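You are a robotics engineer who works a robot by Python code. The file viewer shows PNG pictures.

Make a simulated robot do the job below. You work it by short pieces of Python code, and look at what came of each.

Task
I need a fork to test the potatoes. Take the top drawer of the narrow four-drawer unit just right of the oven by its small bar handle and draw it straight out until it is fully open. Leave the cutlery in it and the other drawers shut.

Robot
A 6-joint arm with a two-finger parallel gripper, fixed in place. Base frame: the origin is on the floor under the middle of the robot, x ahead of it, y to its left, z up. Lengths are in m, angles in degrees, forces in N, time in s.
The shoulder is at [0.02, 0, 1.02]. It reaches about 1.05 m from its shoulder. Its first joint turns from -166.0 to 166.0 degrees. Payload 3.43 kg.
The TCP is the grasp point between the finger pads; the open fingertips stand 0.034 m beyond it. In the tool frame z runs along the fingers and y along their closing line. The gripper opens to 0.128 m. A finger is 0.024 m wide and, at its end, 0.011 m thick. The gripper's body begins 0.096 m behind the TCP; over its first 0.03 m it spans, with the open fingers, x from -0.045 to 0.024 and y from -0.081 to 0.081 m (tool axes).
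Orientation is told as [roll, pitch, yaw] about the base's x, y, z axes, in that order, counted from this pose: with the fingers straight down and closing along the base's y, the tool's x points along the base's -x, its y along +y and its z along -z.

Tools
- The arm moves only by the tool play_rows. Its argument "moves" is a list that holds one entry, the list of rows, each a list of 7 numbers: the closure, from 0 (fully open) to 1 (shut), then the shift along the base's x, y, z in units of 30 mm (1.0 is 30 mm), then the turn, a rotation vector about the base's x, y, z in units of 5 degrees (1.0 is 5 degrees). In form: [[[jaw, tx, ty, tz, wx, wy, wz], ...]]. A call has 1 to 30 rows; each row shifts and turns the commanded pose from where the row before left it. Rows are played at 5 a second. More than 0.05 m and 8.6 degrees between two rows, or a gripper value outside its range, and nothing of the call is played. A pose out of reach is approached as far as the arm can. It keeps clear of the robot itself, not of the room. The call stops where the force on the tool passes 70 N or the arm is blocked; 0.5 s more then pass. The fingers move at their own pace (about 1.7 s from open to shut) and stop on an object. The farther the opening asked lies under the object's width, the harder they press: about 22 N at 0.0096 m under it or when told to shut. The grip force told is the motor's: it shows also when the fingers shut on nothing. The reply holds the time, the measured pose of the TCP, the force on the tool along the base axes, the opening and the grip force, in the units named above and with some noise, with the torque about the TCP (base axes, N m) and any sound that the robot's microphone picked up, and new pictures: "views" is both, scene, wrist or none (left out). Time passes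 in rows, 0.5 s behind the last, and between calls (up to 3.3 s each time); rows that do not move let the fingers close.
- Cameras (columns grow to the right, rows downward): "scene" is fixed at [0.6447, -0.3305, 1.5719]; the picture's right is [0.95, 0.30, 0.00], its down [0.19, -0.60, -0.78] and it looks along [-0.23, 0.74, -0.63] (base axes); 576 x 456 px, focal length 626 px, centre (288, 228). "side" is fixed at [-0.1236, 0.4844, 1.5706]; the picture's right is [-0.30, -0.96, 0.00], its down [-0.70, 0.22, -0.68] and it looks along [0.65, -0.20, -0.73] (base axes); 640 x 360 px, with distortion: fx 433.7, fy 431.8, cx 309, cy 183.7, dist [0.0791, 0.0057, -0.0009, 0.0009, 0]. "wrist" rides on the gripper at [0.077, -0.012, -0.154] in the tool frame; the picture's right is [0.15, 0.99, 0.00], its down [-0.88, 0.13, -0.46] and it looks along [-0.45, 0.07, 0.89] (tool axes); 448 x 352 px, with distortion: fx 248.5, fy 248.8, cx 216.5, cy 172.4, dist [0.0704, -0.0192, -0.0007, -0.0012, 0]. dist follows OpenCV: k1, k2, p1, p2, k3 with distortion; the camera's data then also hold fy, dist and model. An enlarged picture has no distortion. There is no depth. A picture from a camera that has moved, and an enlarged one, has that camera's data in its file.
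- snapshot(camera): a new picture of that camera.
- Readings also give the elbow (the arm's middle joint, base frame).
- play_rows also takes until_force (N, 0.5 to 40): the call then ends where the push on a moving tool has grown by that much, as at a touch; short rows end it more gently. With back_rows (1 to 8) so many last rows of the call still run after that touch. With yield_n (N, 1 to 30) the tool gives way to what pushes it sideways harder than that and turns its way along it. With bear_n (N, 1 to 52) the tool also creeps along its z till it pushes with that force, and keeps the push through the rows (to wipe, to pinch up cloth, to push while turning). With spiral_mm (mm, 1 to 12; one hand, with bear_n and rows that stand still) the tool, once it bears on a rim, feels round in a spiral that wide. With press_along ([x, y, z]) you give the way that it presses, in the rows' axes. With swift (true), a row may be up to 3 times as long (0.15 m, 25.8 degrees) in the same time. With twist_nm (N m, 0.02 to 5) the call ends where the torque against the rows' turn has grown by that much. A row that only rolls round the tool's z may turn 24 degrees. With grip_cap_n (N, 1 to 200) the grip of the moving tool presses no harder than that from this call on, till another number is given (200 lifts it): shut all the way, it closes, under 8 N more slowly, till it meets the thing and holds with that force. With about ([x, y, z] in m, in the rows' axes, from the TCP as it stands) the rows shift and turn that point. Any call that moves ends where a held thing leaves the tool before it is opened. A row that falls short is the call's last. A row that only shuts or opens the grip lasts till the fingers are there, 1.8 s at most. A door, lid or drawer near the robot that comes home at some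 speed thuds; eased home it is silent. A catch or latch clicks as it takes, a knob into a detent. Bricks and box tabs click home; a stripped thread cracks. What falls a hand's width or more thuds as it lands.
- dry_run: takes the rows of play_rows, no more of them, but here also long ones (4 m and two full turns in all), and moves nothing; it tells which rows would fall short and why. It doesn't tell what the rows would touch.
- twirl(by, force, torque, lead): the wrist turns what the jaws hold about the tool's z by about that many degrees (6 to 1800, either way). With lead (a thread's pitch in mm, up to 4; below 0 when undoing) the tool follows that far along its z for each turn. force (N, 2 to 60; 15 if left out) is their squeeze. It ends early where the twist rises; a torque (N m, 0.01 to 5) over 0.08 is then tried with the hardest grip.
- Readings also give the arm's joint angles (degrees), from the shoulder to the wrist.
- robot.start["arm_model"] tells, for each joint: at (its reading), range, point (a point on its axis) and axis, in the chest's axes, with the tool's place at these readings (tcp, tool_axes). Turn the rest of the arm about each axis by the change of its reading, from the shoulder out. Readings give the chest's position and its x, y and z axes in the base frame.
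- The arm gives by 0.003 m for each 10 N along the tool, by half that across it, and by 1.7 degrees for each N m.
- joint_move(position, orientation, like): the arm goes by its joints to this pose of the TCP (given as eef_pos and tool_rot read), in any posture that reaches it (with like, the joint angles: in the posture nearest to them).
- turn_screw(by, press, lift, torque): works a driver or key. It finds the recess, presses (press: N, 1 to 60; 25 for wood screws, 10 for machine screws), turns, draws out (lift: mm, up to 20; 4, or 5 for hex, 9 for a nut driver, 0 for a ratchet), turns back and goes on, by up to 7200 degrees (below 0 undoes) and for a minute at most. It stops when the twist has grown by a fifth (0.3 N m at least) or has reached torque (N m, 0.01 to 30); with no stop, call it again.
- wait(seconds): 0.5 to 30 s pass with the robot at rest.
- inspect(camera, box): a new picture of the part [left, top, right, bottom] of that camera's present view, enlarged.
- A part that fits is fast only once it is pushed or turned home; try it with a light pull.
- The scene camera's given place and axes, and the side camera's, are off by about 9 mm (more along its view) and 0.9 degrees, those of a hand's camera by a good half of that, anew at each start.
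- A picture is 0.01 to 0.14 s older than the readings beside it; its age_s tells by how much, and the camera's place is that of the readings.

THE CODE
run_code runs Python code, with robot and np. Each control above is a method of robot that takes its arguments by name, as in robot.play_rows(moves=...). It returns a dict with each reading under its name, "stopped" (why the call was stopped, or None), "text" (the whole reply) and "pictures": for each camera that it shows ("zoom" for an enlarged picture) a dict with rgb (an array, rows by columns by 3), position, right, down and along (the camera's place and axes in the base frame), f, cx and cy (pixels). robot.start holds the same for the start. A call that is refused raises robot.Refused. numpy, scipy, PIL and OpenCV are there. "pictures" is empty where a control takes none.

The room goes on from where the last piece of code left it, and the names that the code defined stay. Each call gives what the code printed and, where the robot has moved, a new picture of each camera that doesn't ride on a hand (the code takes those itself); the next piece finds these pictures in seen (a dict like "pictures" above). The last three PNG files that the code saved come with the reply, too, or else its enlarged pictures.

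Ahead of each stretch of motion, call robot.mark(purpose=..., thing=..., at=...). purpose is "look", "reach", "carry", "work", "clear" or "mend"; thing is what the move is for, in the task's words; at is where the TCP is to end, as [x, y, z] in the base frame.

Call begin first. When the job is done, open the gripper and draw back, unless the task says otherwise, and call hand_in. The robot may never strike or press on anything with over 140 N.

Request:
begin()

```text
The code runs in /workdir/runs/start0.
t: 0.0
eef_pos: [0.4868, 0.2483, 1.0438]
tool_rot: [-0.1, 0.0, 0.2]
ft_force: [0.4, 0.1, 0.0]
torque: [0.0, 0.0, -0.01]
width: 0.1281
gripper_force: 0.1
joint angles: [-28.0, 14.4, 0.0, 95.5, 0.0, 70.1, 27.9]
elbow: [0.1438, 0.0633, 1.3941]
chest position: [-0.0003, 0.001, 1.0188]
chest axes: [[1.0, -0.0002, -0.0003], [0.0002, 1.0, 0.0], [0.0003, 0.0, 1.0]]
at 0 s; pictures: scene, side
```

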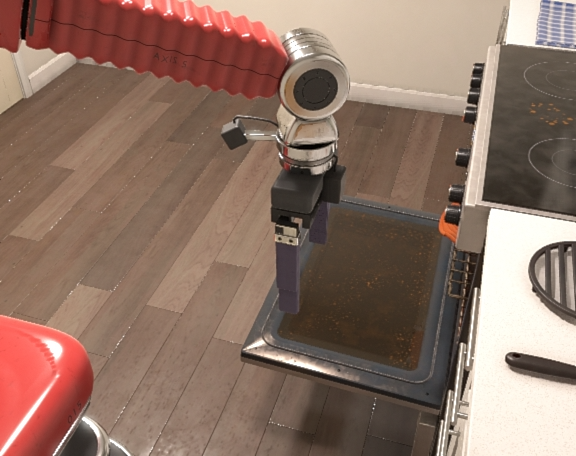

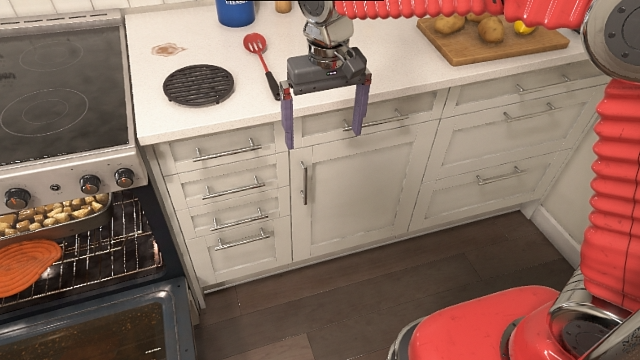

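```python
print(robot.start.keys())
print(robot.start['arm_model'])
for k,v in robot.start['pictures'].items():
    print(k,{a:b for a,b in v.items() if a!='rgb'})
from PIL import Image
a=robot.inspect(camera='side',box=[150,100,330,220])
z1=a['pictures']['zoom'];print({a:b for a,b in z1.items() if a!='rgb'},z1['rgb'].shape)
Image.fromarray(z1['rgb']).save('z1.png')
b=robot.inspect(camera='scene',box=[400,290,560,456])
z2=b['pictures']['zoom'];print({a:b for a,b in z2.items() if a!='rgb'},z2['rgb'].shape)
Image.fromarray(z2['rgb']).save('z2.png')
c=robot.snapshot(camera='wrist')
w=c['pictures']['wrist'];print({a:b for a,b in w.items() if a!='rgb'})
Image.fromarray(w['rgb']).save('w.png')
```

```text
dict_keys(['stopped', 'text', 't', 'eef_pos', 'tool_rot', 'ft_force', 'torque', 'width', 'gripper_force', 'joint angles', 'elbow', 'chest position', 'chest axes', 'pictures', 'arm_model'])
{'at': [-27.99, 14.38, 0.0, 95.55, 0.04, 70.06, 27.86], 'range': [[-164.0, 164.0], [-84.0, 118.0], [0.0, 0.0], [2.0, 147.0], [-164.0, 164.0], [-115.0, 115.0], [-172.0, 172.0]], 'point': [[0.0197, 0.0, -0.1735], [0.0197, 0.0, 0.0015], [0.0459, 0.0139, 0.1173], [0.1412, 0.0646, 0.3775], [0.2599, 0.1277, 0.3714], [0.4867, 0.2482, 0.2784], [0.4867, 0.2482, 0.2084]], 'axis': [[0.0003, 0.0, -1.0], [-0.4693, 0.883, -0.0001], [0.0, 0.0, 0.0], [-0.4693, 0.883, -0.0001], [0.8303, 0.4413, -0.3406], [-0.4691, 0.8831, 0.0006], [0.0001, 0.0007, -1.0]], 'slides': [False, False, False, False, False, False, False], 'tcp': [0.4867, 0.2484, 0.0274], 'tool_axes': [[-1.0, -0.002, -0.0001], [-0.002, 1.0, 0.0007], [0.0001, 0.0007, -1.0]]}
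scene {'position': array([ 0.6447, -0.3305,  1.5719]), 'right': array([0.9548, 0.2972, 0.    ]), 'down': array([ 0.1864, -0.5989, -0.7788]), 'along': array([-0.2315,  0.7437, -0.6272]), 'f': 626.4, 'cx': 288.0, 'cy': 228.0, 'age_s': 0.019}
wrist {'position': array([0.4101, 0.2362, 1.1965]), 'right': array([-0.1492,  0.9889,  0.0013]), 'down': array([0.8799, 0.1321, 0.4565]), 'along': array([ 0.4511,  0.0693, -0.8898]), 'f': 248.5, 'cx': 216.5, 'cy': 172.4, 'fy': 248.8, 'dist': array([ 0.0704, -0.0192, -0.0007, -0.0012,  0.    ]), 'model': 'radial', 'age_s': 0.046}
side {'position': array([-0.1236,  0.4844,  1.5706]), 'right': array([-0.2956, -0.9553,  0.    ]), 'down': array([-0.6976,  0.2159, -0.6832]), 'along': array([ 0.6526, -0.2019, -0.7303]), 'f': 433.7, 'cx': 309.0, 'cy': 183.7, 'fy': 431.8, 'dist': array([ 0.0791,  0.0057, -0.0009,  0.0009,  0.    ]), 'model': 'radial', 'age_s': 0.034}
{'position': array([-0.1236,  0.4844,  1.5706]), 'right': array([-0.2956, -0.9553,  0.    ]), 'down': array([-0.6976,  0.2159, -0.6832]), 'along': array([ 0.6526, -0.2019, -0.7303]), 'f': 1293.4, 'cx': 523.3, 'cy': 249.7, 'age_s': 0.034} (358, 640, 3)
{'position': array([ 0.6447, -0.3305,  1.5719]), 'right': array([0.9548, 0.2972, 0.    ]), 'down': array([ 0.1864, -0.5989, -0.7788]), 'along': array([-0.2315,  0.7437, -0.6272]), 'f': 1720.8, 'cx': -215.1, 'cy': -170.3, 'age_s': 0.019} (456, 576, 3)
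{'position': array([0.4101, 0.2362, 1.1965]), 'right': array([-0.1492,  0.9889,  0.0013]), 'down': array([0.8799, 0.1321, 0.4565]), 'along': array([ 0.4511,  0.0693, -0.8898]), 'f': 248.5, 'cx': 216.5, 'cy': 172.4, 'fy': 248.8, 'dist': array([ 0.0704, -0.0192, -0.0007, -0.0012,  0.    ]), 'model': 'radial', 'age_s': 0.046}
at 0 s; pictures: z1.png, z2.png, w.png
```

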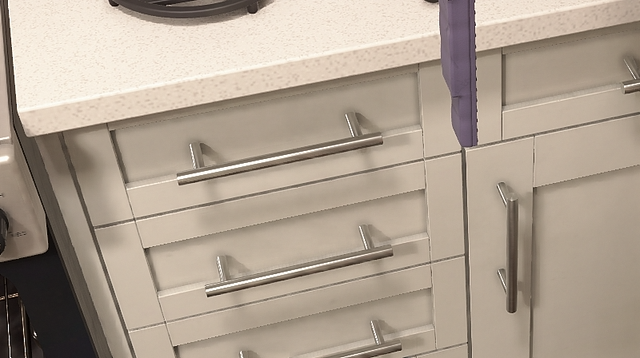

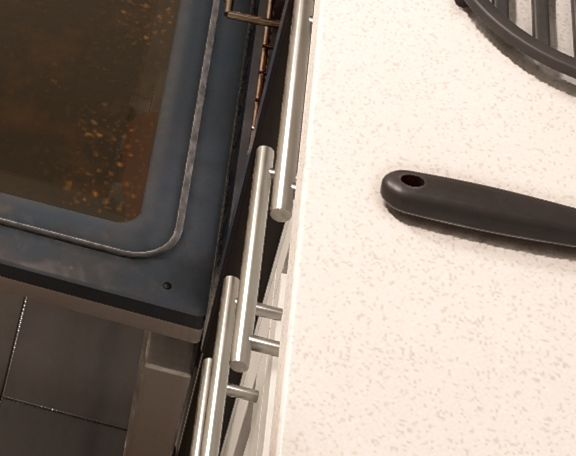

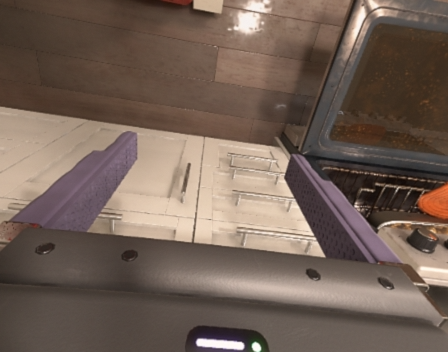

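```python
a=robot.inspect(camera='wrist',box=[210,140,350,260])
z3=a['pictures']['zoom'];print({a:b for a,b in z3.items() if a!='rgb'},z3['rgb'].shape)
Image.fromarray(z3['rgb']).resize((896,704),Image.LANCZOS).save('z3.png')
b=robot.inspect(camera='scene',box=[410,260,540,400])
z4=b['pictures']['zoom'];print({a:b for a,b in z4.items() if a!='rgb'},z4['rgb'].shape)
Image.fromarray(z4['rgb']).resize((1152,912),Image.LANCZOS).save('z4.png')
b=robot.inspect(camera='side',box=[180,120,280,176])
z5=b['pictures']['zoom'];print({a:b for a,b in z5.items() if a!='rgb'},z5['rgb'].shape)
Image.fromarray(z5['rgb']).resize((1280,720),Image.LANCZOS).save('z5.png')
```

```text
{'position': array([0.4101, 0.2362, 1.1965]), 'right': array([-0.1492,  0.9889,  0.0013]), 'down': array([0.8799, 0.1321, 0.4565]), 'along': array([ 0.4511,  0.0693, -0.8898]), 'f': 734.3, 'cx': 39.5, 'cy': 95.3, 'age_s': 0.046} (352, 448, 3)
{'position': array([ 0.6447, -0.3305,  1.5719]), 'right': array([0.9548, 0.2972, 0.    ]), 'down': array([ 0.1864, -0.5989, -0.7788]), 'along': array([-0.2315,  0.7437, -0.6272]), 'f': 2040.4, 'cx': -321.1, 'cy': -104.2, 'age_s': 0.019} (456, 576, 3)
{'position': array([-0.1236,  0.4844,  1.5706]), 'right': array([-0.2956, -0.9553,  0.    ]), 'down': array([-0.6976,  0.2159, -0.6832]), 'along': array([ 0.6526, -0.2019, -0.7303]), 'f': 2767.4, 'cx': 821.3, 'cy': 407.3, 'age_s': 0.034} (358, 640, 3)
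at 0 s; pictures: z3.png, z4.png, z5.png
```

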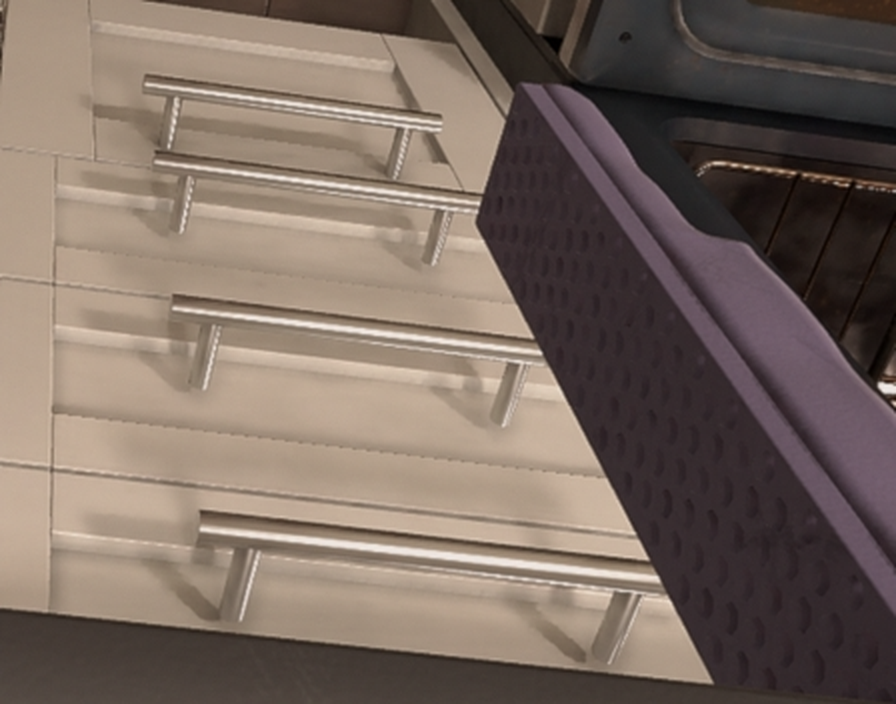

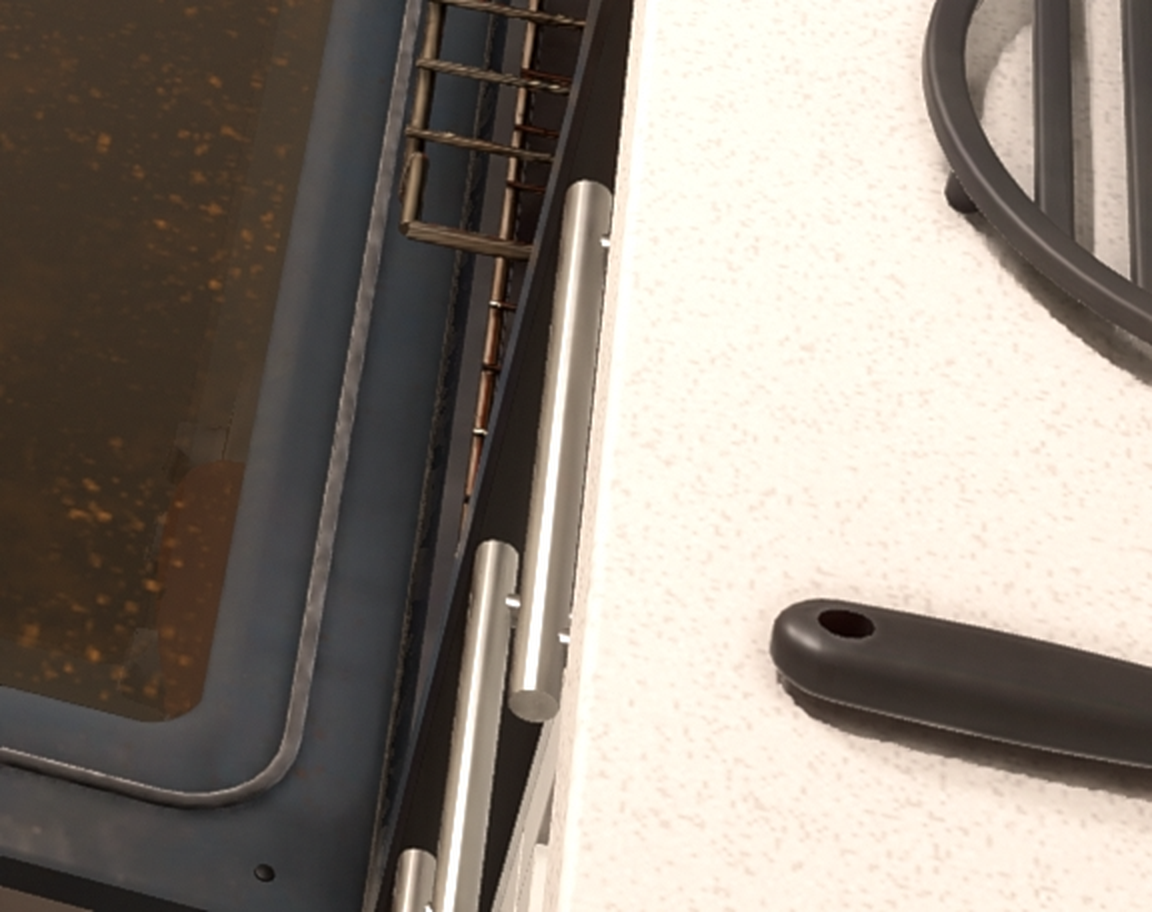

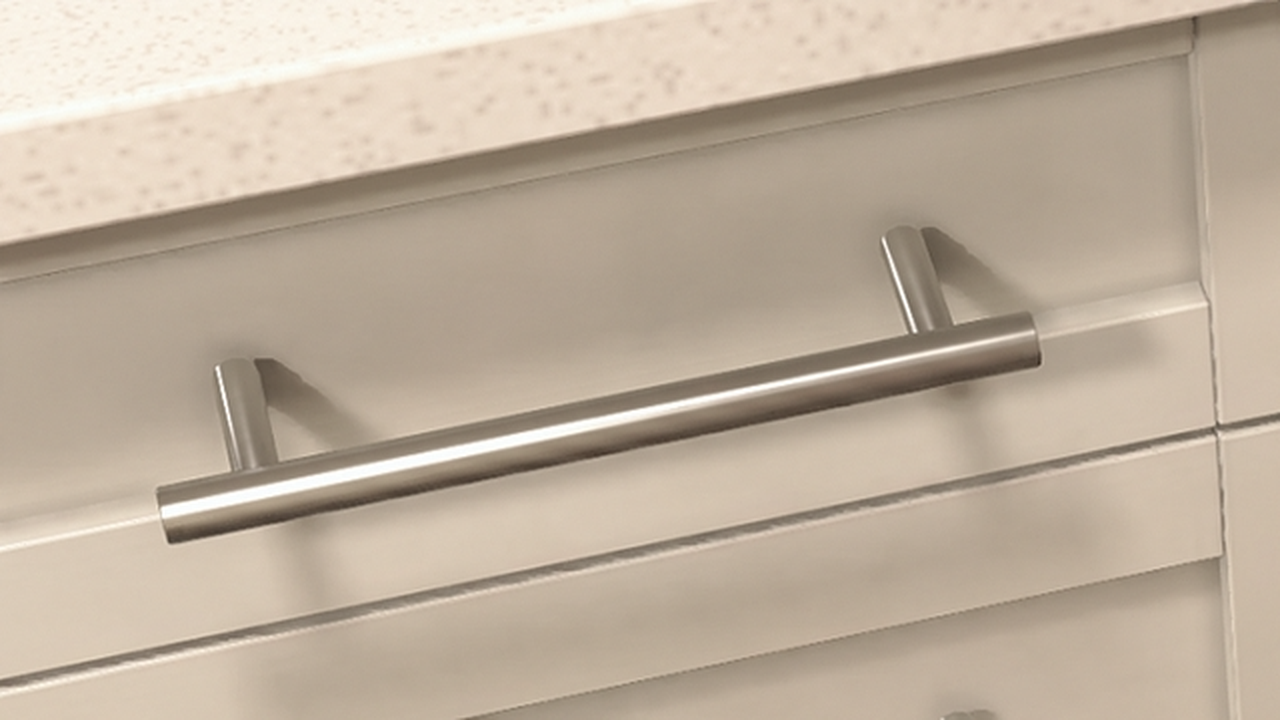

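```python
import cv2
np.set_printoptions(precision=4,suppress=True)
def ray(c,u,v):
    if 'dist' in c:
        K=np.array([[c['f'],0,c['cx']],[0,c['fy'],c['cy']],[0,0,1]])
        x,y=cv2.undistortPoints(np.array([[[u,v]]],float),K,np.array(c['dist']))[0,0]
    else:
        x=(u-c['cx'])/c['f'];y=(v-c['cy'])/c['f']
    d=c['along']+x*c['right']+y*c['down']
    return np.array(c['position']),d/np.linalg.norm(d)
def tri(rs):
    A=np.zeros((3,3));b=np.zeros(3)
    for p,d in rs:
        M=np.eye(3)-np.outer(d,d);A+=M;b+=M@p
    X=np.linalg.solve(A,b)
    return X,[round(float(np.linalg.norm(np.cross(X-p,d))),4) for p,d in rs]
def proj(c,X):
    q=np.array(X)-c['position'];z=q@c['along']
    x,y=q@c['right']/z,q@c['down']/z
    if 'dist' in c:
        k1,k2,p1,p2,k3=c['dist'];r2=x*x+y*y;s=1+k1*r2+k2*r2*r2
        x,y=x*s+2*p1*x*y+p2*(r2+2*x*x),y*s+p1*(r2+2*y*y)+2*p2*x*y
    return np.array([c['cx']+c['f']*x,c['cy']+c.get('fy',c['f'])*y])
def hit(r,ax,val):
    p,d=r;return p+d*(val-p[ax])/d[ax]
sy=358/720
R_side=ray(z5,1036/2,339*sy);L_side=ray(z5,163/2,516*sy)
R_sc=ray(z4,533/2,706/2);L_sc=ray(z4,589/2,196/2)
R_w=ray(z3,200/2,528/2)
print('R all',tri([R_side,R_sc,R_w]));print('R s,s',tri([R_side,R_sc]));print('R sc,w',tri([R_w,R_sc]));print('R sd,w',tri([R_w,R_side]))
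print('L',tri([L_side,L_sc]))
print('postR',tri([ray(z5,902/2,240*sy),ray(z3,232/2,616/2)]))
print('postL',tri([ray(z5,237/2,372*sy),ray(z3,604/2,656/2)]))
# second handle
print('R2',tri([ray(z1,392,251),ray(z2,239,365),ray(z3,173/2,308/2)]))
print('L2',tri([ray(z1,206,291),ray(z2,265,151)]))
print('R3',tri([ray(z1,401,345),ray(z3,154/2,161/2)]))
sc=robot.start['pictures']['scene'];sd=robot.start['pictures']['side']
print('spat hole', hit(ray(z4,845/2,624/2),2,0.91))
print('counter corner',tri([ray(z1,17,110),ray(sc,490,209)]))
for z in (0.9,0.92):
  print([hit(ray(sd,*p),2,z) for p in [(137,137),(280,111),(450,78),(585,53)]])
  print([hit(ray(sc,*p),2,z) for p in [(490,209),(467,455)]])
print(proj(sc,robot.start['eef_pos']),proj(sd,robot.start['eef_pos']))
```

```text
R all (array([0.7321, 0.3399, 0.7981]), [0.0113, 0.0052, 0.0122])
R s,s (array([0.7306, 0.3482, 0.7954]), [0.0051, 0.0051])
R sc,w (array([0.7245, 0.3257, 0.8133]), [0.0014, 0.0014])
R sd,w (array([0.7782, 0.3416, 0.7524]), [0.0048, 0.0048])
L (array([0.7304, 0.5282, 0.7959]), [0.0049, 0.0049])
postR (array([0.8232, 0.363 , 0.7492]), [0.0043, 0.0043])
postL (array([0.8116, 0.5114, 0.7599]), [0.0037, 0.0037])
R2 (array([0.7328, 0.3408, 0.6519]), [0.012, 0.0053, 0.0138])
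L2 (array([0.7314, 0.5293, 0.649 ]), [0.0055, 0.0055])
R3 (array([0.7696, 0.3407, 0.4521]), [0.0095, 0.0095])
spat hole [0.7748 0.2841 0.91  ]
counter corner (array([0.727 , 0.6318, 0.9016]), [0.0064, 0.0064])
[array([0.7361, 0.6367, 0.9   ]), array([0.7363, 0.2944, 0.9   ]), array([ 0.7376, -0.18  ,  0.9   ]), array([ 0.7275, -0.5871,  0.9   ])]
[array([0.7235, 0.6243, 0.9   ]), array([0.7252, 0.1214, 0.9   ])]
[array([0.7104, 0.6322, 0.92  ]), array([0.7107, 0.3001, 0.92  ]), array([ 0.7119, -0.1601,  0.92  ]), array([ 0.7021, -0.5552,  0.92  ])]
[array([0.7211, 0.5959, 0.92  ]), array([0.7228, 0.1079, 0.92  ])]
[304.6807 255.6292] [332.6111 122.809 ]
at 0 s; pictures: none, as the robot has not moved
```

```python
from scipy.spatial.transform import Rotation as Ro
from scipy.optimize import least_squares
am=robot.start['arm_model'];ch=np.array(robot.start['chest position'])
def fk(q,pts=False):
    R=np.eye(3);t=np.zeros(3);P=[]
    for i in range(7):
        ax=np.array(am['axis'][i]);p=np.array(am['point'][i])
        P.append(R@p+t+ch)
        if np.linalg.norm(ax)<.5: continue
        Ri=Ro.from_rotvec(ax/np.linalg.norm(ax)*np.radians(q[i]-am['at'][i])).as_matrix()
        t=R@(p-Ri@p)+t;R=R@Ri
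    X=R@np.array(am['tcp'])+t+ch;T=R@np.array(am['tool_axes']).T
    return (X,T,np.array(P)) if pts else (X,T)
idx=[0,1,3,4,5,6]
def ik(X,T,q0):
    def f(v):
        q=np.zeros(7);q[idx]=v;x,t=fk(q)
        return np.r_[(x-X),0.3*Ro.from_matrix(t@T.T).as_rotvec()]
    s=least_squares(f,np.array(q0,float)[idx]);q=np.zeros(7);q[idx]=s.x
    return q,np.linalg.norm(s.fun)
def Tgrasp(th,sgn):
    th=np.radians(th);z=np.array([np.cos(th),0,-np.sin(th)]);x=np.array([0,sgn,0.]);y=np.cross(z,x)
    return np.c_[x,y,z]
X0,T0=fk(am['at'])
print('post',hit(ray(z5,902/2,240*sy),2,.7955),hit(ray(z5,237/2,372*sy),2,.7955),hit(R_side,2,.7955),hit(L_side,2,.7955))
for th in (0,15,30):
  for sgn in (1,-1):
    T=Tgrasp(th,sgn);rv=Ro.from_matrix(T@T0.T).as_rotvec();q=am['at']
    G=np.array([.715,.435,.8]);Pp=G-0.1*T[:,2]
    for s in np.linspace(0,1,21):
        q,e=ik(X0+(Pp-X0)*s,Ro.from_rotvec(rv*s).as_matrix()@T0,q)
    print(th,sgn,'turn',np.degrees(np.linalg.norm(rv)).round(),'pre',q.round())
    for x in (.715,.6,.5,.4,.3,.2):
        q,e=ik(np.array([x,.435,.8]),T,q);print('   ',x,q.round(),round(e,4))
a=robot.inspect(camera='side',box=[260,70,400,160]);z6=a['pictures']['zoom']
Image.fromarray(z6['rgb']).resize((1280,716),Image.LANCZOS).save('z6.png')
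a=robot.inspect(camera='scene',box=[240,200,370,325]);z7=a['pictures']['zoom']
Image.fromarray(z7['rgb']).resize((1152,912),Image.LANCZOS).save('z7.png')
a=robot.inspect(camera='wrist',box=[90,90,340,260]);z8=a['pictures']['zoom']
Image.fromarray(z8['rgb']).resize((1344,1056),Image.LANCZOS).save('z8.png')
```

```text
post [0.7756 0.3709 0.7955] [0.7758 0.5112 0.7955] [0.7367 0.3507 0.7955] [0.7371 0.5311 0.7955]
0 1 turn 120.0 pre [-52.  64.   0.  96.  53. -77.  74.]
    0.715 [-44.  69.   0.  81.  48. -69.  68.] 0.0
    0.6 [-53.  63.   0.  97.  54. -78.  74.] 0.0
    0.5 [-62.  60.   0. 107.  63. -84.  79.] 0.0
    0.4 [-73.  59.   0. 114.  74. -88.  83.] 0.0
    0.3 [-86.  58.   0. 117.  86. -90.  85.] 0.0
    0.2 [-99.  58.   0. 116.  99. -91.  84.] 0.0
0 -1 turn 120.0 pre [ -52.   64.    0.   96. -127.   77.   74.]
    0.715 [ -44.   69.    0.   81. -132.   69.   68.] 0.0
    0.6 [ -53.   63.    0.   97. -126.   78.   74.] 0.0
    0.5 [ -62.   60.    0.  107. -117.   84.   79.] 0.0
    0.4 [ -73.   59.    0.  114. -106.   88.   83.] 0.0
    0.3 [-86.  58.   0. 117. -94.  90.  85.] 0.0
    0.2 [-99.  58.   0. 116. -81.  91.  84.] 0.0
15 1 turn 112.0 pre [ -51.   53.    0.  100. -120.   59.  246.]
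    0.715 [ -44.   62.    0.   84. -123.   53.  241.] 0.0
    0.6 [ -52.   55.    0.  101. -120.   61.  249.] 0.0
    0.5 [ -61.   52.    0.  111. -113.   67.  254.] 0.0
    0.4 [ -72.   50.    0.  118. -104.   72.  257.] 0.0
    0.3 [-85.  49.   0. 121. -92.  74. 260.] 0.0
    0.2 [-98.  49.   0. 121. -79.  77. 259.] 0.0
15 -1 turn 112.0 pre [ -51.   53.    0.  100. -120.   59.   66.]
    0.715 [ -44.   62.    0.   84. -123.   53.   61.] 0.0
    0.6 [ -52.   55.    0.  101. -120.   61.   68.] 0.0
    0.5 [ -61.   52.    0.  111. -113.   67.   74.] 0.0
    0.4 [ -72.   50.    0.  118. -104.   72.   77.] 0.0
    0.3 [-85.  49.   0. 121. -92.  74.  80.] 0.0
    0.2 [-98.  49.   0. 121. -79.  77.  79.] 0.0
30 1 turn 105.0 pre [ -48.   45.    0.   98. -104.   42.  228.]
    0.715 [ -42.   57.    0.   83. -106.   37.  224.] 0.0
    0.6 [ -50.   49.    0.  100. -109.   45.  236.] 0.0
    0.5 [ -59.   45.    0.  112. -106.   50.  243.] 0.0
    0.4 [-69.  42.   0. 119. -99.  55. 248.] 0.0
    0.3 [-82.  40.   0. 124. -89.  59. 251.] 0.0
    0.2 [-95.  40.   0. 124. -76.  63. 252.] 0.0
30 -1 turn 104.0 pre [ -48.   45.    0.   98. -104.   42.   48.]
    0.715 [ -42.   57.    0.   83. -106.   37.   44.] 0.0
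    0.6 [ -50.   49.    0.  100. -109.   44.   56.] 0.0
    0.5 [ -59.   45.    0.  112. -106.   50.   63.] 0.0
    0.4 [-69.  42.   0. 119. -99.  55.  68.] 0.0
    0.3 [-82.  40.   0. 124. -89.  59.  71.] 0.0
    0.2 [-95.  40.   0. 124. -76.  63.  72.] 0.0
at 0 s; pictures: z6.png, z7.png, z8.png
```

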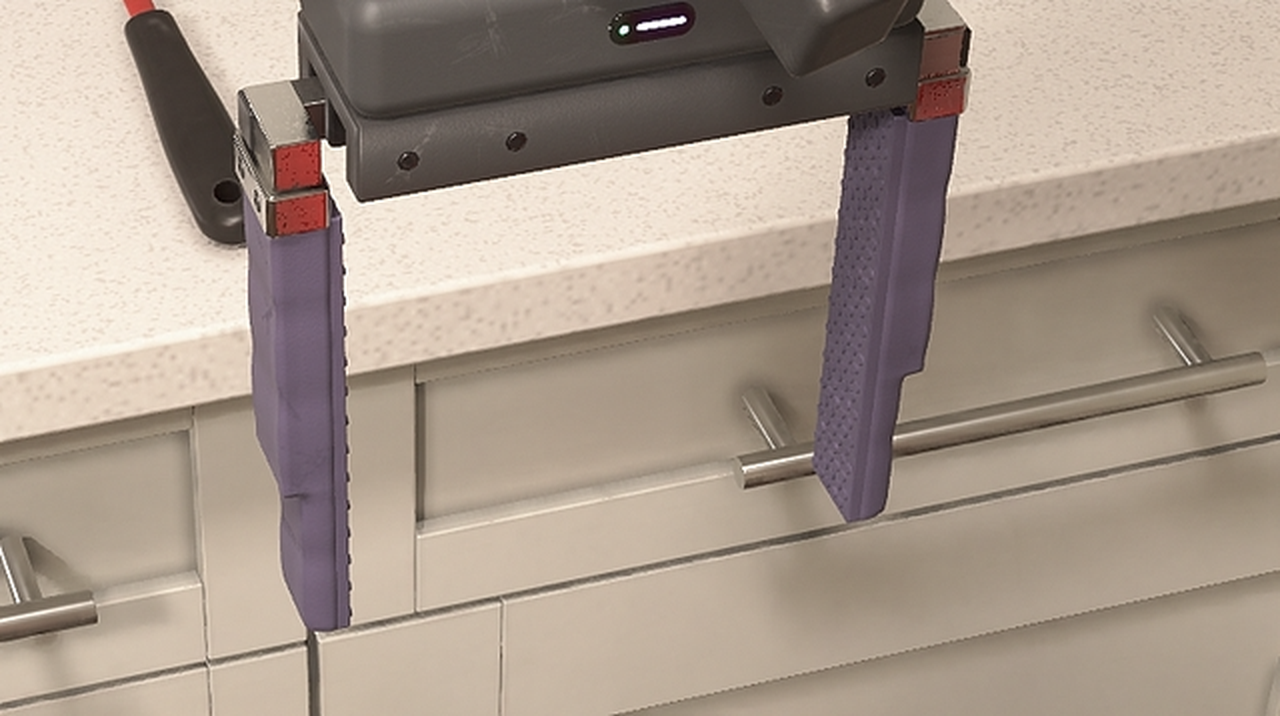

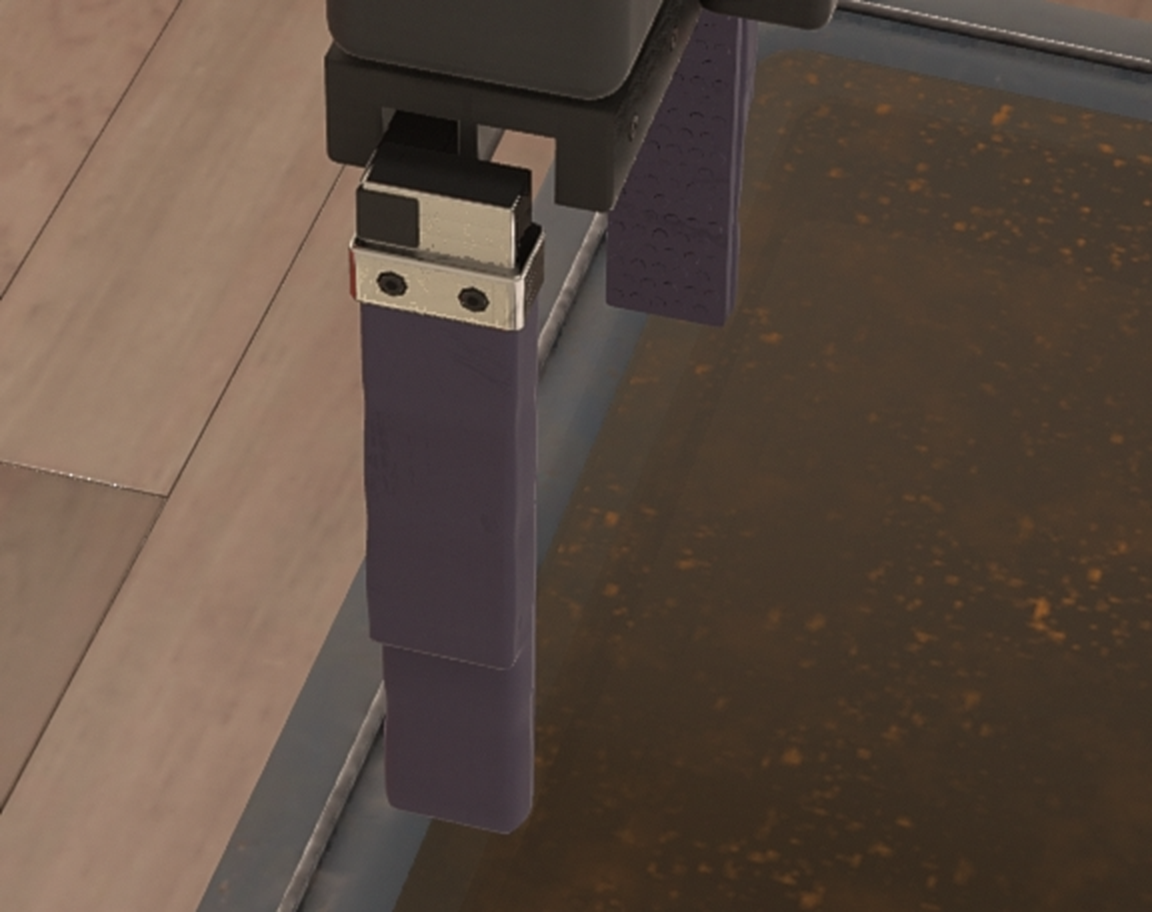

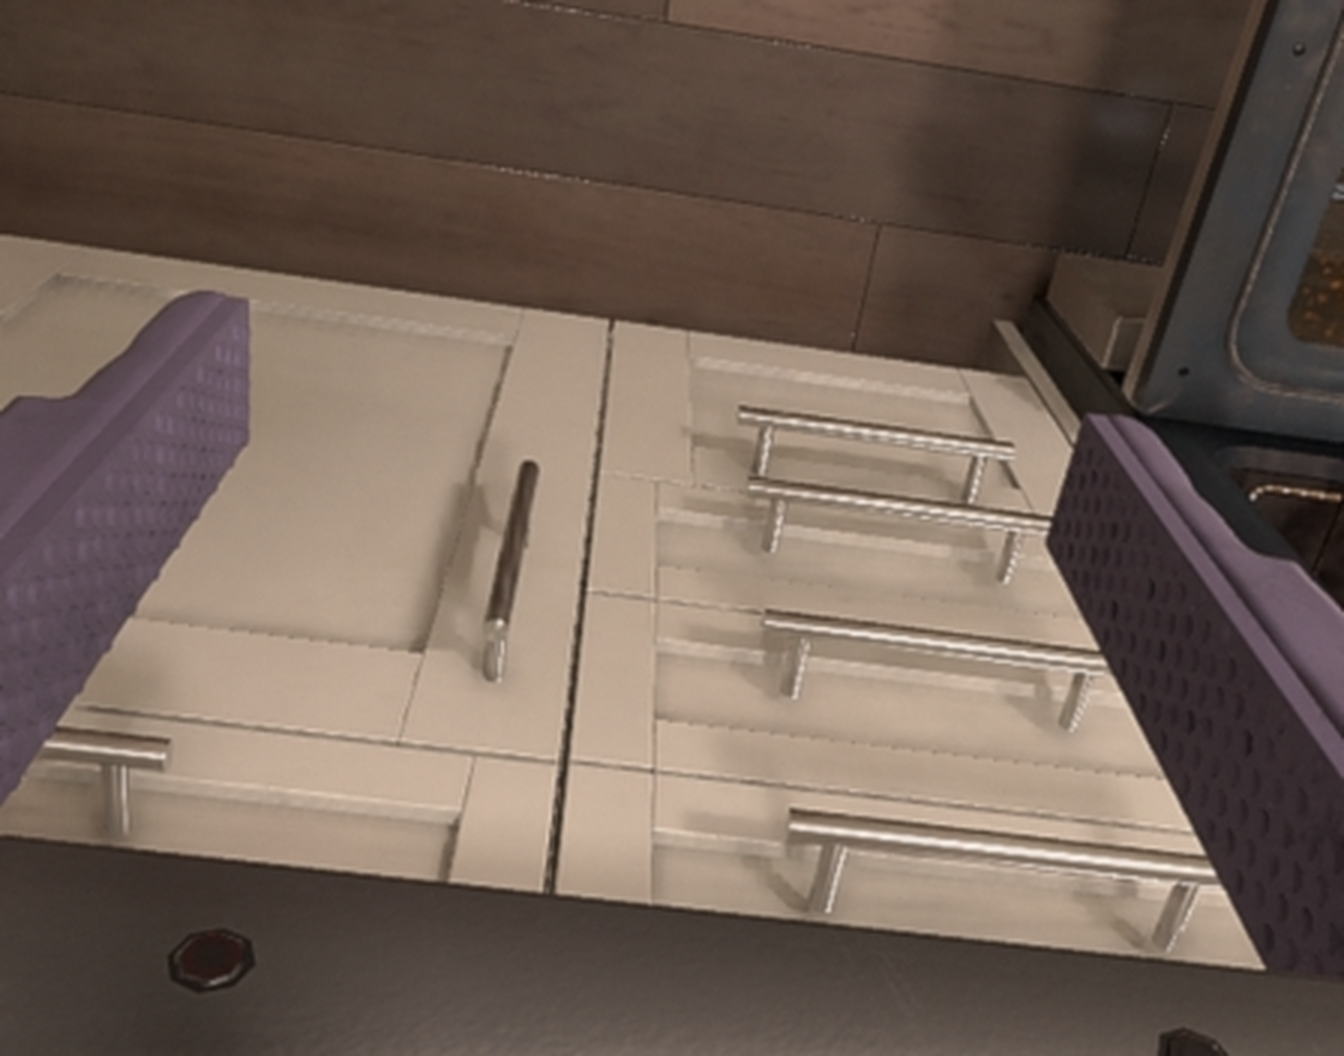

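```python
Tref=np.diag([-1.,1,-1])
def pose(r): return np.array(r['eef_pos']),Ro.from_euler('xyz',r['tool_rot'],degrees=True).as_matrix()@Tref
P0,T0=pose(robot.start)
names=['scene','side','wrist']
def corr(c,d):
    A=np.c_[c['right'],c['down'],c['along']];B=A@Ro.from_rotvec(d[3:]).as_matrix()
    o={k:v for k,v in c.items() if k!='rgb'};o.update(position=c['position']+A@d[:3],right=B[:,0],down=B[:,1],along=B[:,2]);return o
def tp(P,T,x,y,z=0.034): return P+T@np.array([x,y,z])
# obs: (cam idx, cam, uv, fn(params)->X, sigma in m)
obs=[]
def fin(ci,c,uv,P,T,sx,y): obs.append((ci,c,np.array(uv),lambda s,P=P,T=T,sx=sx,y=y:tp(P,T,sx*s['hw'],y),0.001))
fin(0,z7,(607/2,304/2),P0,T0,1,.064);fin(0,z7,(725/2,326/2),P0,T0,-1,.064)
fin(1,z6,(848/2,523/2),P0,T0,1,-.064);fin(1,z6,(813/2,466/2),P0,T0,-1,-.064);fin(1,z6,(349/2,628/2),P0,T0,1,.064)
fin(2,z8,(247/3,298/3),P0,T0,1,-.064);fin(2,z8,(248/3,440/3),P0,T0,-1,-.064);fin(2,z8,(1087/3,415/3),P0,T0,1,.064);fin(2,z8,(1048/3,548/3),P0,T0,-1,.064)
def H(s,k,a,d=0):
    u=np.array([-np.sin(s['yaw']),np.cos(s['yaw']),0]);n=np.array([np.cos(s['yaw']),np.sin(s['yaw']),0])
    return np.array([s['x'],s['y'],s['z%d'%k]])+a*u+d*n
def end(ci,c,uv,k,sg): obs.append((ci,c,np.array(uv),lambda s,k=k,sg=sg:H(s,k,sg*s['hl']),0.001))
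def post(ci,c,uv,k,sg): obs.append((ci,c,np.array(uv),lambda s,k=k,sg=sg:H(s,k,sg*s['pl'],s['pd']),0.0015))
end(1,z5,(1036/2,339*sy),1,-1);end(1,z5,(163/2,516*sy),1,1);end(0,z4,(533/2,706/2),1,-1);end(0,z4,(589/2,196/2),1,1);end(2,z3,(100,264),1,-1)
end(1,z1,(392,251),2,-1);end(0,z2,(239,365),2,-1);end(2,z3,(173/2,154),2,-1);end(1,z1,(206,291),2,1);end(0,z2,(265,151),2,1)
end(1,z1,(401,345),3,-1);end(2,z3,(77,80.5),3,-1);end(0,z2,(231,280),3,1)
end(2,z3,(72,42),4,-1);end(2,z3,(221,62),4,1);end(0,z2,(208,362),4,1)
post(1,z5,(451,240*sy),1,-1);post(1,z5,(118.5,372*sy),1,1);post(2,z3,(116,308),1,-1);post(2,z3,(302,328),1,1)
keys=dict(x=.73,y=.435,z1=.797,z2=.65,z3=.5,z4=.3,yaw=0,hl=.09,pl=.07,pd=.038,hw=.012)
def ba():
    def f(v):
        s=dict(zip(keys,v[18:]));r=[]
        for i,k in enumerate((1,1,.6)):
            r+=list(v[6*i:6*i+6]/(k*np.array([.005,.005,.008,.009,.009,.009])))
        for ci,c,uv,fn,sg in obs:
            cc=corr(c,v[6*ci:6*ci+6]);X=fn(s);dist=(X-cc['position'])@cc['along']
            r+=list((proj(cc,X)-uv)/c['f']*dist/sg)
        return np.array(r)
    o=least_squares(f,np.r_[np.zeros(18),list(keys.values())],x_scale=.01)
    sd_=np.sqrt(np.diag(np.linalg.inv(o.jac.T@o.jac)))
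    print({k:(round(a,4),round(b,4)) for k,a,b in zip(keys,o.x[18:].tolist(),sd_[18:].tolist())});print(o.x[:18].reshape(3,6));print(o.fun.round(1))
    return dict(zip(keys,o.x[18:])),o.x[:18].reshape(3,6)
S,D=ba()
Tg=Tgrasp(25,-1);bar=H(S,1,0);pre=bar-0.095*Tg[:,2];print(pre)
def rows(Pa,Ta,Pb,Tb,n,j0,j1):
    s=np.linspace(0,1,n+1);s=0.5-0.5*np.cos(np.pi*s);rv=np.degrees(Ro.from_matrix(Tb@Ta.T).as_rotvec())
    return [[float(j0+(j1-j0)*s[i+1])]+((Pb-Pa)*(s[i+1]-s[i])/.03).tolist()+(rv*(s[i+1]-s[i])/5).tolist() for i in range(n)]
r1=rows(P0,T0,pre,Tg,24,0,.66)
print(robot.dry_run(moves=[r1+[[.66]+(0.08*Tg[:,2]/.03).tolist()+[0,0,0]]+[[1,-.11/.03,0,0,0,0,0]]*5])['text'])
q=am['at'];rv=Ro.from_matrix(Tg@T0.T).as_rotvec()
for s in np.linspace(0,1,11):
    q,e=ik(P0+(pre-P0)*s,Ro.from_rotvec(rv*s).as_matrix()@T0,q);print(q.round())
```

```text
{'x': (0.727, 0.0021), 'y': (0.4184, 0.0016), 'z1': (0.8056, 0.0026), 'z2': (0.6619, 0.0036), 'z3': (0.5178, 0.0048), 'z4': (0.4142, 0.0058), 'yaw': (-0.0001, 0.0047), 'hl': (0.0887, 0.0006), 'pl': (0.069, 0.0009), 'pd': (0.0379, 0.0013), 'hw': (0.0116, 0.0004)}
[[-0.0006  0.0017 -0.0032 -0.0008 -0.0001  0.0005]
 [ 0.0058 -0.0016  0.0064  0.004   0.0134 -0.0004]
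 [ 0.0008 -0.0026 -0.0077  0.0012  0.0057  0.0015]]
[-0.1  0.3 -0.4 -0.1 -0.   0.1  1.2 -0.3  0.8  0.4  1.5 -0.   0.3 -0.9
 -1.6  0.2  1.1  0.3  0.1 -0.1 -0.   0.1 -0.1  0.1 -0.1 -0.   0.4 -0.2
 -0.1  0.1 -0.4  0.2  0.3 -0.2  0.1 -0.5 -0.   0.1  0.1 -0.   0.3  0.
  0.1  0.  -0.4 -0.1 -0.  -0.7 -0.4  0.6 -0.3 -0.1  0.2  0.2 -0.3 -0.3
 -0.2  0.2  0.3  0.2 -0.4 -0.1  0.6 -0.4 -0.4  0.2  0.6 -0.1 -0.   0.3
  0.   0.1  0.3  0.1  0.4  0.4]
[0.6409 0.4184 0.8457]
would fall short: row 30 (row 30: the arm would meet the robot's body; short by 0.054 m and 0.0 degrees; no clear posture reaches the last pose from here; it does with the tool turned by [-9.0, 21.0, -19.0] degrees about the base axes)
[-28.  14.   0.  96.  -0.  70.  28.]
[-32.  17.   0.  96.  -8.  66.  27.]
[-35.  19.   0.  96. -16.  61.  26.]
[-39.  22.   0.  96. -24.  57.  27.]
[-41.  25.   0.  97. -34.  53.  28.]
[-43.  28.   0.  98. -45.  49.  31.]
[-45.  31.   0.  99. -57.  46.  35.]
[-46.  35.   0. 100. -70.  44.  40.]
[-47.  38.   0. 100. -85.  43.  46.]
[-47.  42.   0. 100. -99.  44.  52.]
[ -47.   47.    0.   99. -113.   46.   56.]
at 0 s; pictures: scene, side
```

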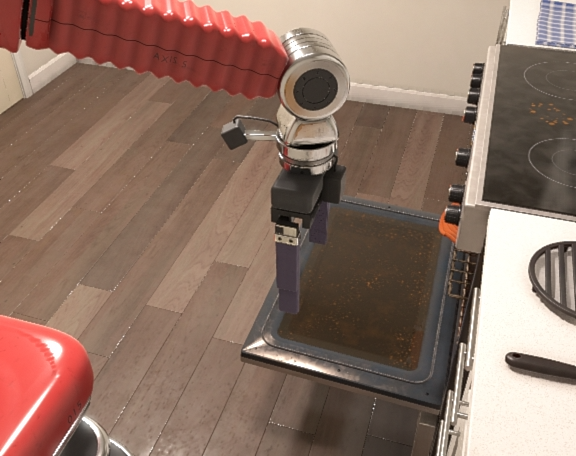

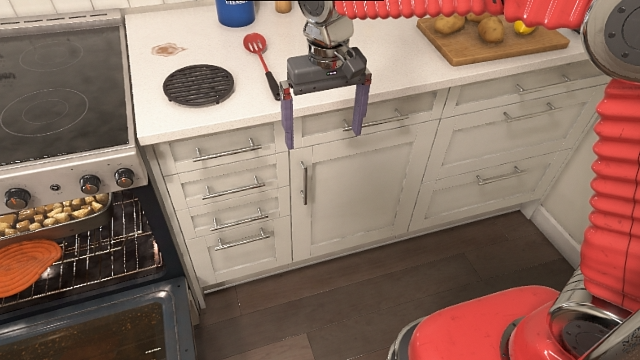

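```python
for th in (10,20,25,30,35):
  for dy in (0,0.015):
    T=Tgrasp(th,-1);p=bar+[0,dy,0]-0.095*T[:,2]
    r=rows(P0,T0,p,T,8,0,.66)+[[.66]+(0.08*T[:,2]/.03).tolist()+[0,0,0]]+[[1,-.1/.03,0,0,0,0,0]]*4+[[1,-.02/.03,0,0,0,0,0]]*12
    print(th,dy,robot.dry_run(moves=[r])['text'][:260])
```

```text
10 0 would fall short: row 17, 18, 19, 20, 21, 22, 23, 24, 25 (row 17: the arm would meet the robot's body; short by 0.004 m and 0.0 degrees; no clear posture reaches the last pose from here)
10 0.015 would fall short: row 18, 19, 20, 21, 22, 23, 24, 25 (row 18: the arm would meet the robot's body; short by 0.022 m and 0.0 degrees; no clear posture reaches the last pose from here)
20 0 would fall short: row 18, 19, 20, 21, 22, 23, 24, 25 (row 18: the arm would meet the robot's body; short by 0.013 m and 0.0 degrees; no clear posture reaches the last pose from here)
20 0.015 would fall short: row 18, 19, 20, 21, 22, 23, 24, 25 (row 18: the arm would meet the robot's body; short by 0.011 m and 0.0 degrees; no clear posture reaches the last pose from here)
25 0 would fall short: row 19, 20, 21, 22, 23, 24, 25 (row 19: the arm would meet the robot's body; short by 0.023 m and 0.0 degrees; no clear posture reaches the last pose from here)
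25 0.015 would fall short: row 19, 20, 21, 22, 23, 24, 25 (row 19: the arm would meet the robot's body; short by 0.023 m and 0.0 degrees; no clear posture reaches the last pose from here)
30 0 would fall short: row 19, 20, 21, 22, 23, 24, 25 (row 19: the arm would meet the robot's body; short by 0.013 m and 0.0 degrees; no clear posture reaches the last pose from here)
30 0.015 would fall short: row 19, 20, 21, 22, 23, 24, 25 (row 19: the arm would meet the robot's body; short by 0.011 m and 0.0 degrees; no clear posture reaches the last pose from here)
35 0 would fall short: row 20, 21, 22, 23, 24, 25 (row 20: the arm would meet the robot's body; short by 0.02 m and 0.0 degrees; no clear posture reaches the last pose from here)
35 0.015 would fall short: row 20, 21, 22, 23, 24, 25 (row 20: the arm would meet the robot's body; short by 0.018 m and 0.0 degrees; no clear posture reaches the last pose from here)
at 0 s; pictures: scene, side
```

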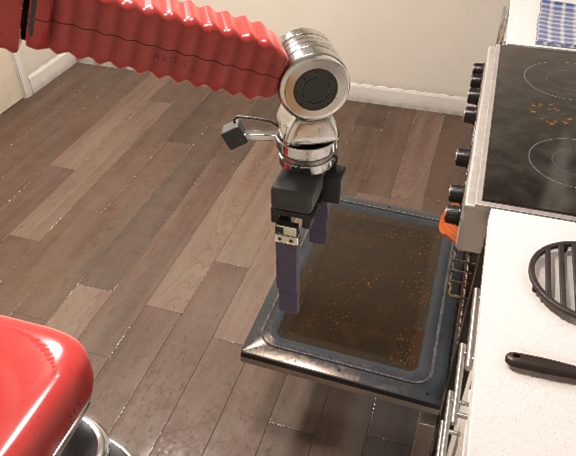

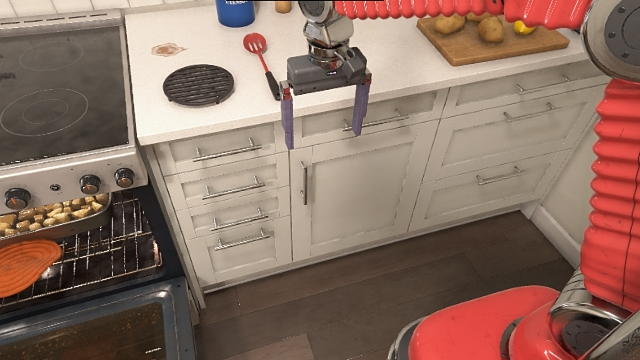

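```python
Tg=Tgrasp(30,-1);pre=bar-0.085*Tg[:,2]
JAW=0.71
r1=rows(P0,T0,pre,Tg,22,0,JAW)
print(max(np.linalg.norm(r[4:])*5 for r in r1))
robot.mark(purpose='reach',thing='bar handle of the top drawer',at=(bar-0.016*Tg[:,2]).tolist())
m=robot.play_rows(moves=[r1],views='wrist');print(m['text'])
P1,T1=pose(m)
w1=m['pictures']['wrist'];Image.fromarray(w1['rgb']).resize((1344,1056),Image.LANCZOS).save('w1.png')
cw=corr(w1,D[2])
for a_,d_ in ((-S['hl'],0),(0,0),(S['hl'],0),(-S['pl'],S['pd']),(S['pl'],S['pd'])): print(proj(cw,H(S,1,a_,d_))*3)
a=robot.inspect(camera='side',box=[170,110,310,200]);z9=a['pictures']['zoom']
Image.fromarray(z9['rgb']).resize((1280,716),Image.LANCZOS).save('z9.png')
a=robot.inspect(camera='scene',box=[360,250,500,380]);z10=a['pictures']['zoom']
Image.fromarray(z10['rgb']).resize((1152,912),Image.LANCZOS).save('z10.png')
```

```text
7.420141097564125
t: 5.3
eef_pos: [0.6531, 0.4177, 0.8494]
tool_rot: [-59.7, -0.2, 89.8]
ft_force: [-0.4, 0.3, -0.5]
torque: [-0.02, 0.0, -0.01]
width: 0.0381
gripper_force: 0.0
joint angles: [-45.2, 45.6, 0.0, 96.7, -105.7, 39.5, 47.2]
elbow: [0.239, 0.2213, 1.2692]
joints allow a turn about the tool's z of: [120.0, -220.0]
chest position: [-0.0003, 0.0011, 1.0188]
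chest axes: [[1.0, -0.0002, -0.0003], [0.0002, 1.0, -0.0001], [0.0003, 0.0001, 1.0]]
[684.6305 117.9712]
[641.5899 414.0154]
[610.3352 625.7766]
[613.8093 177.8813]
[574.11 537.1 ]
at 5 s; pictures: scene, side, w1.png, z9.png, z10.png
```

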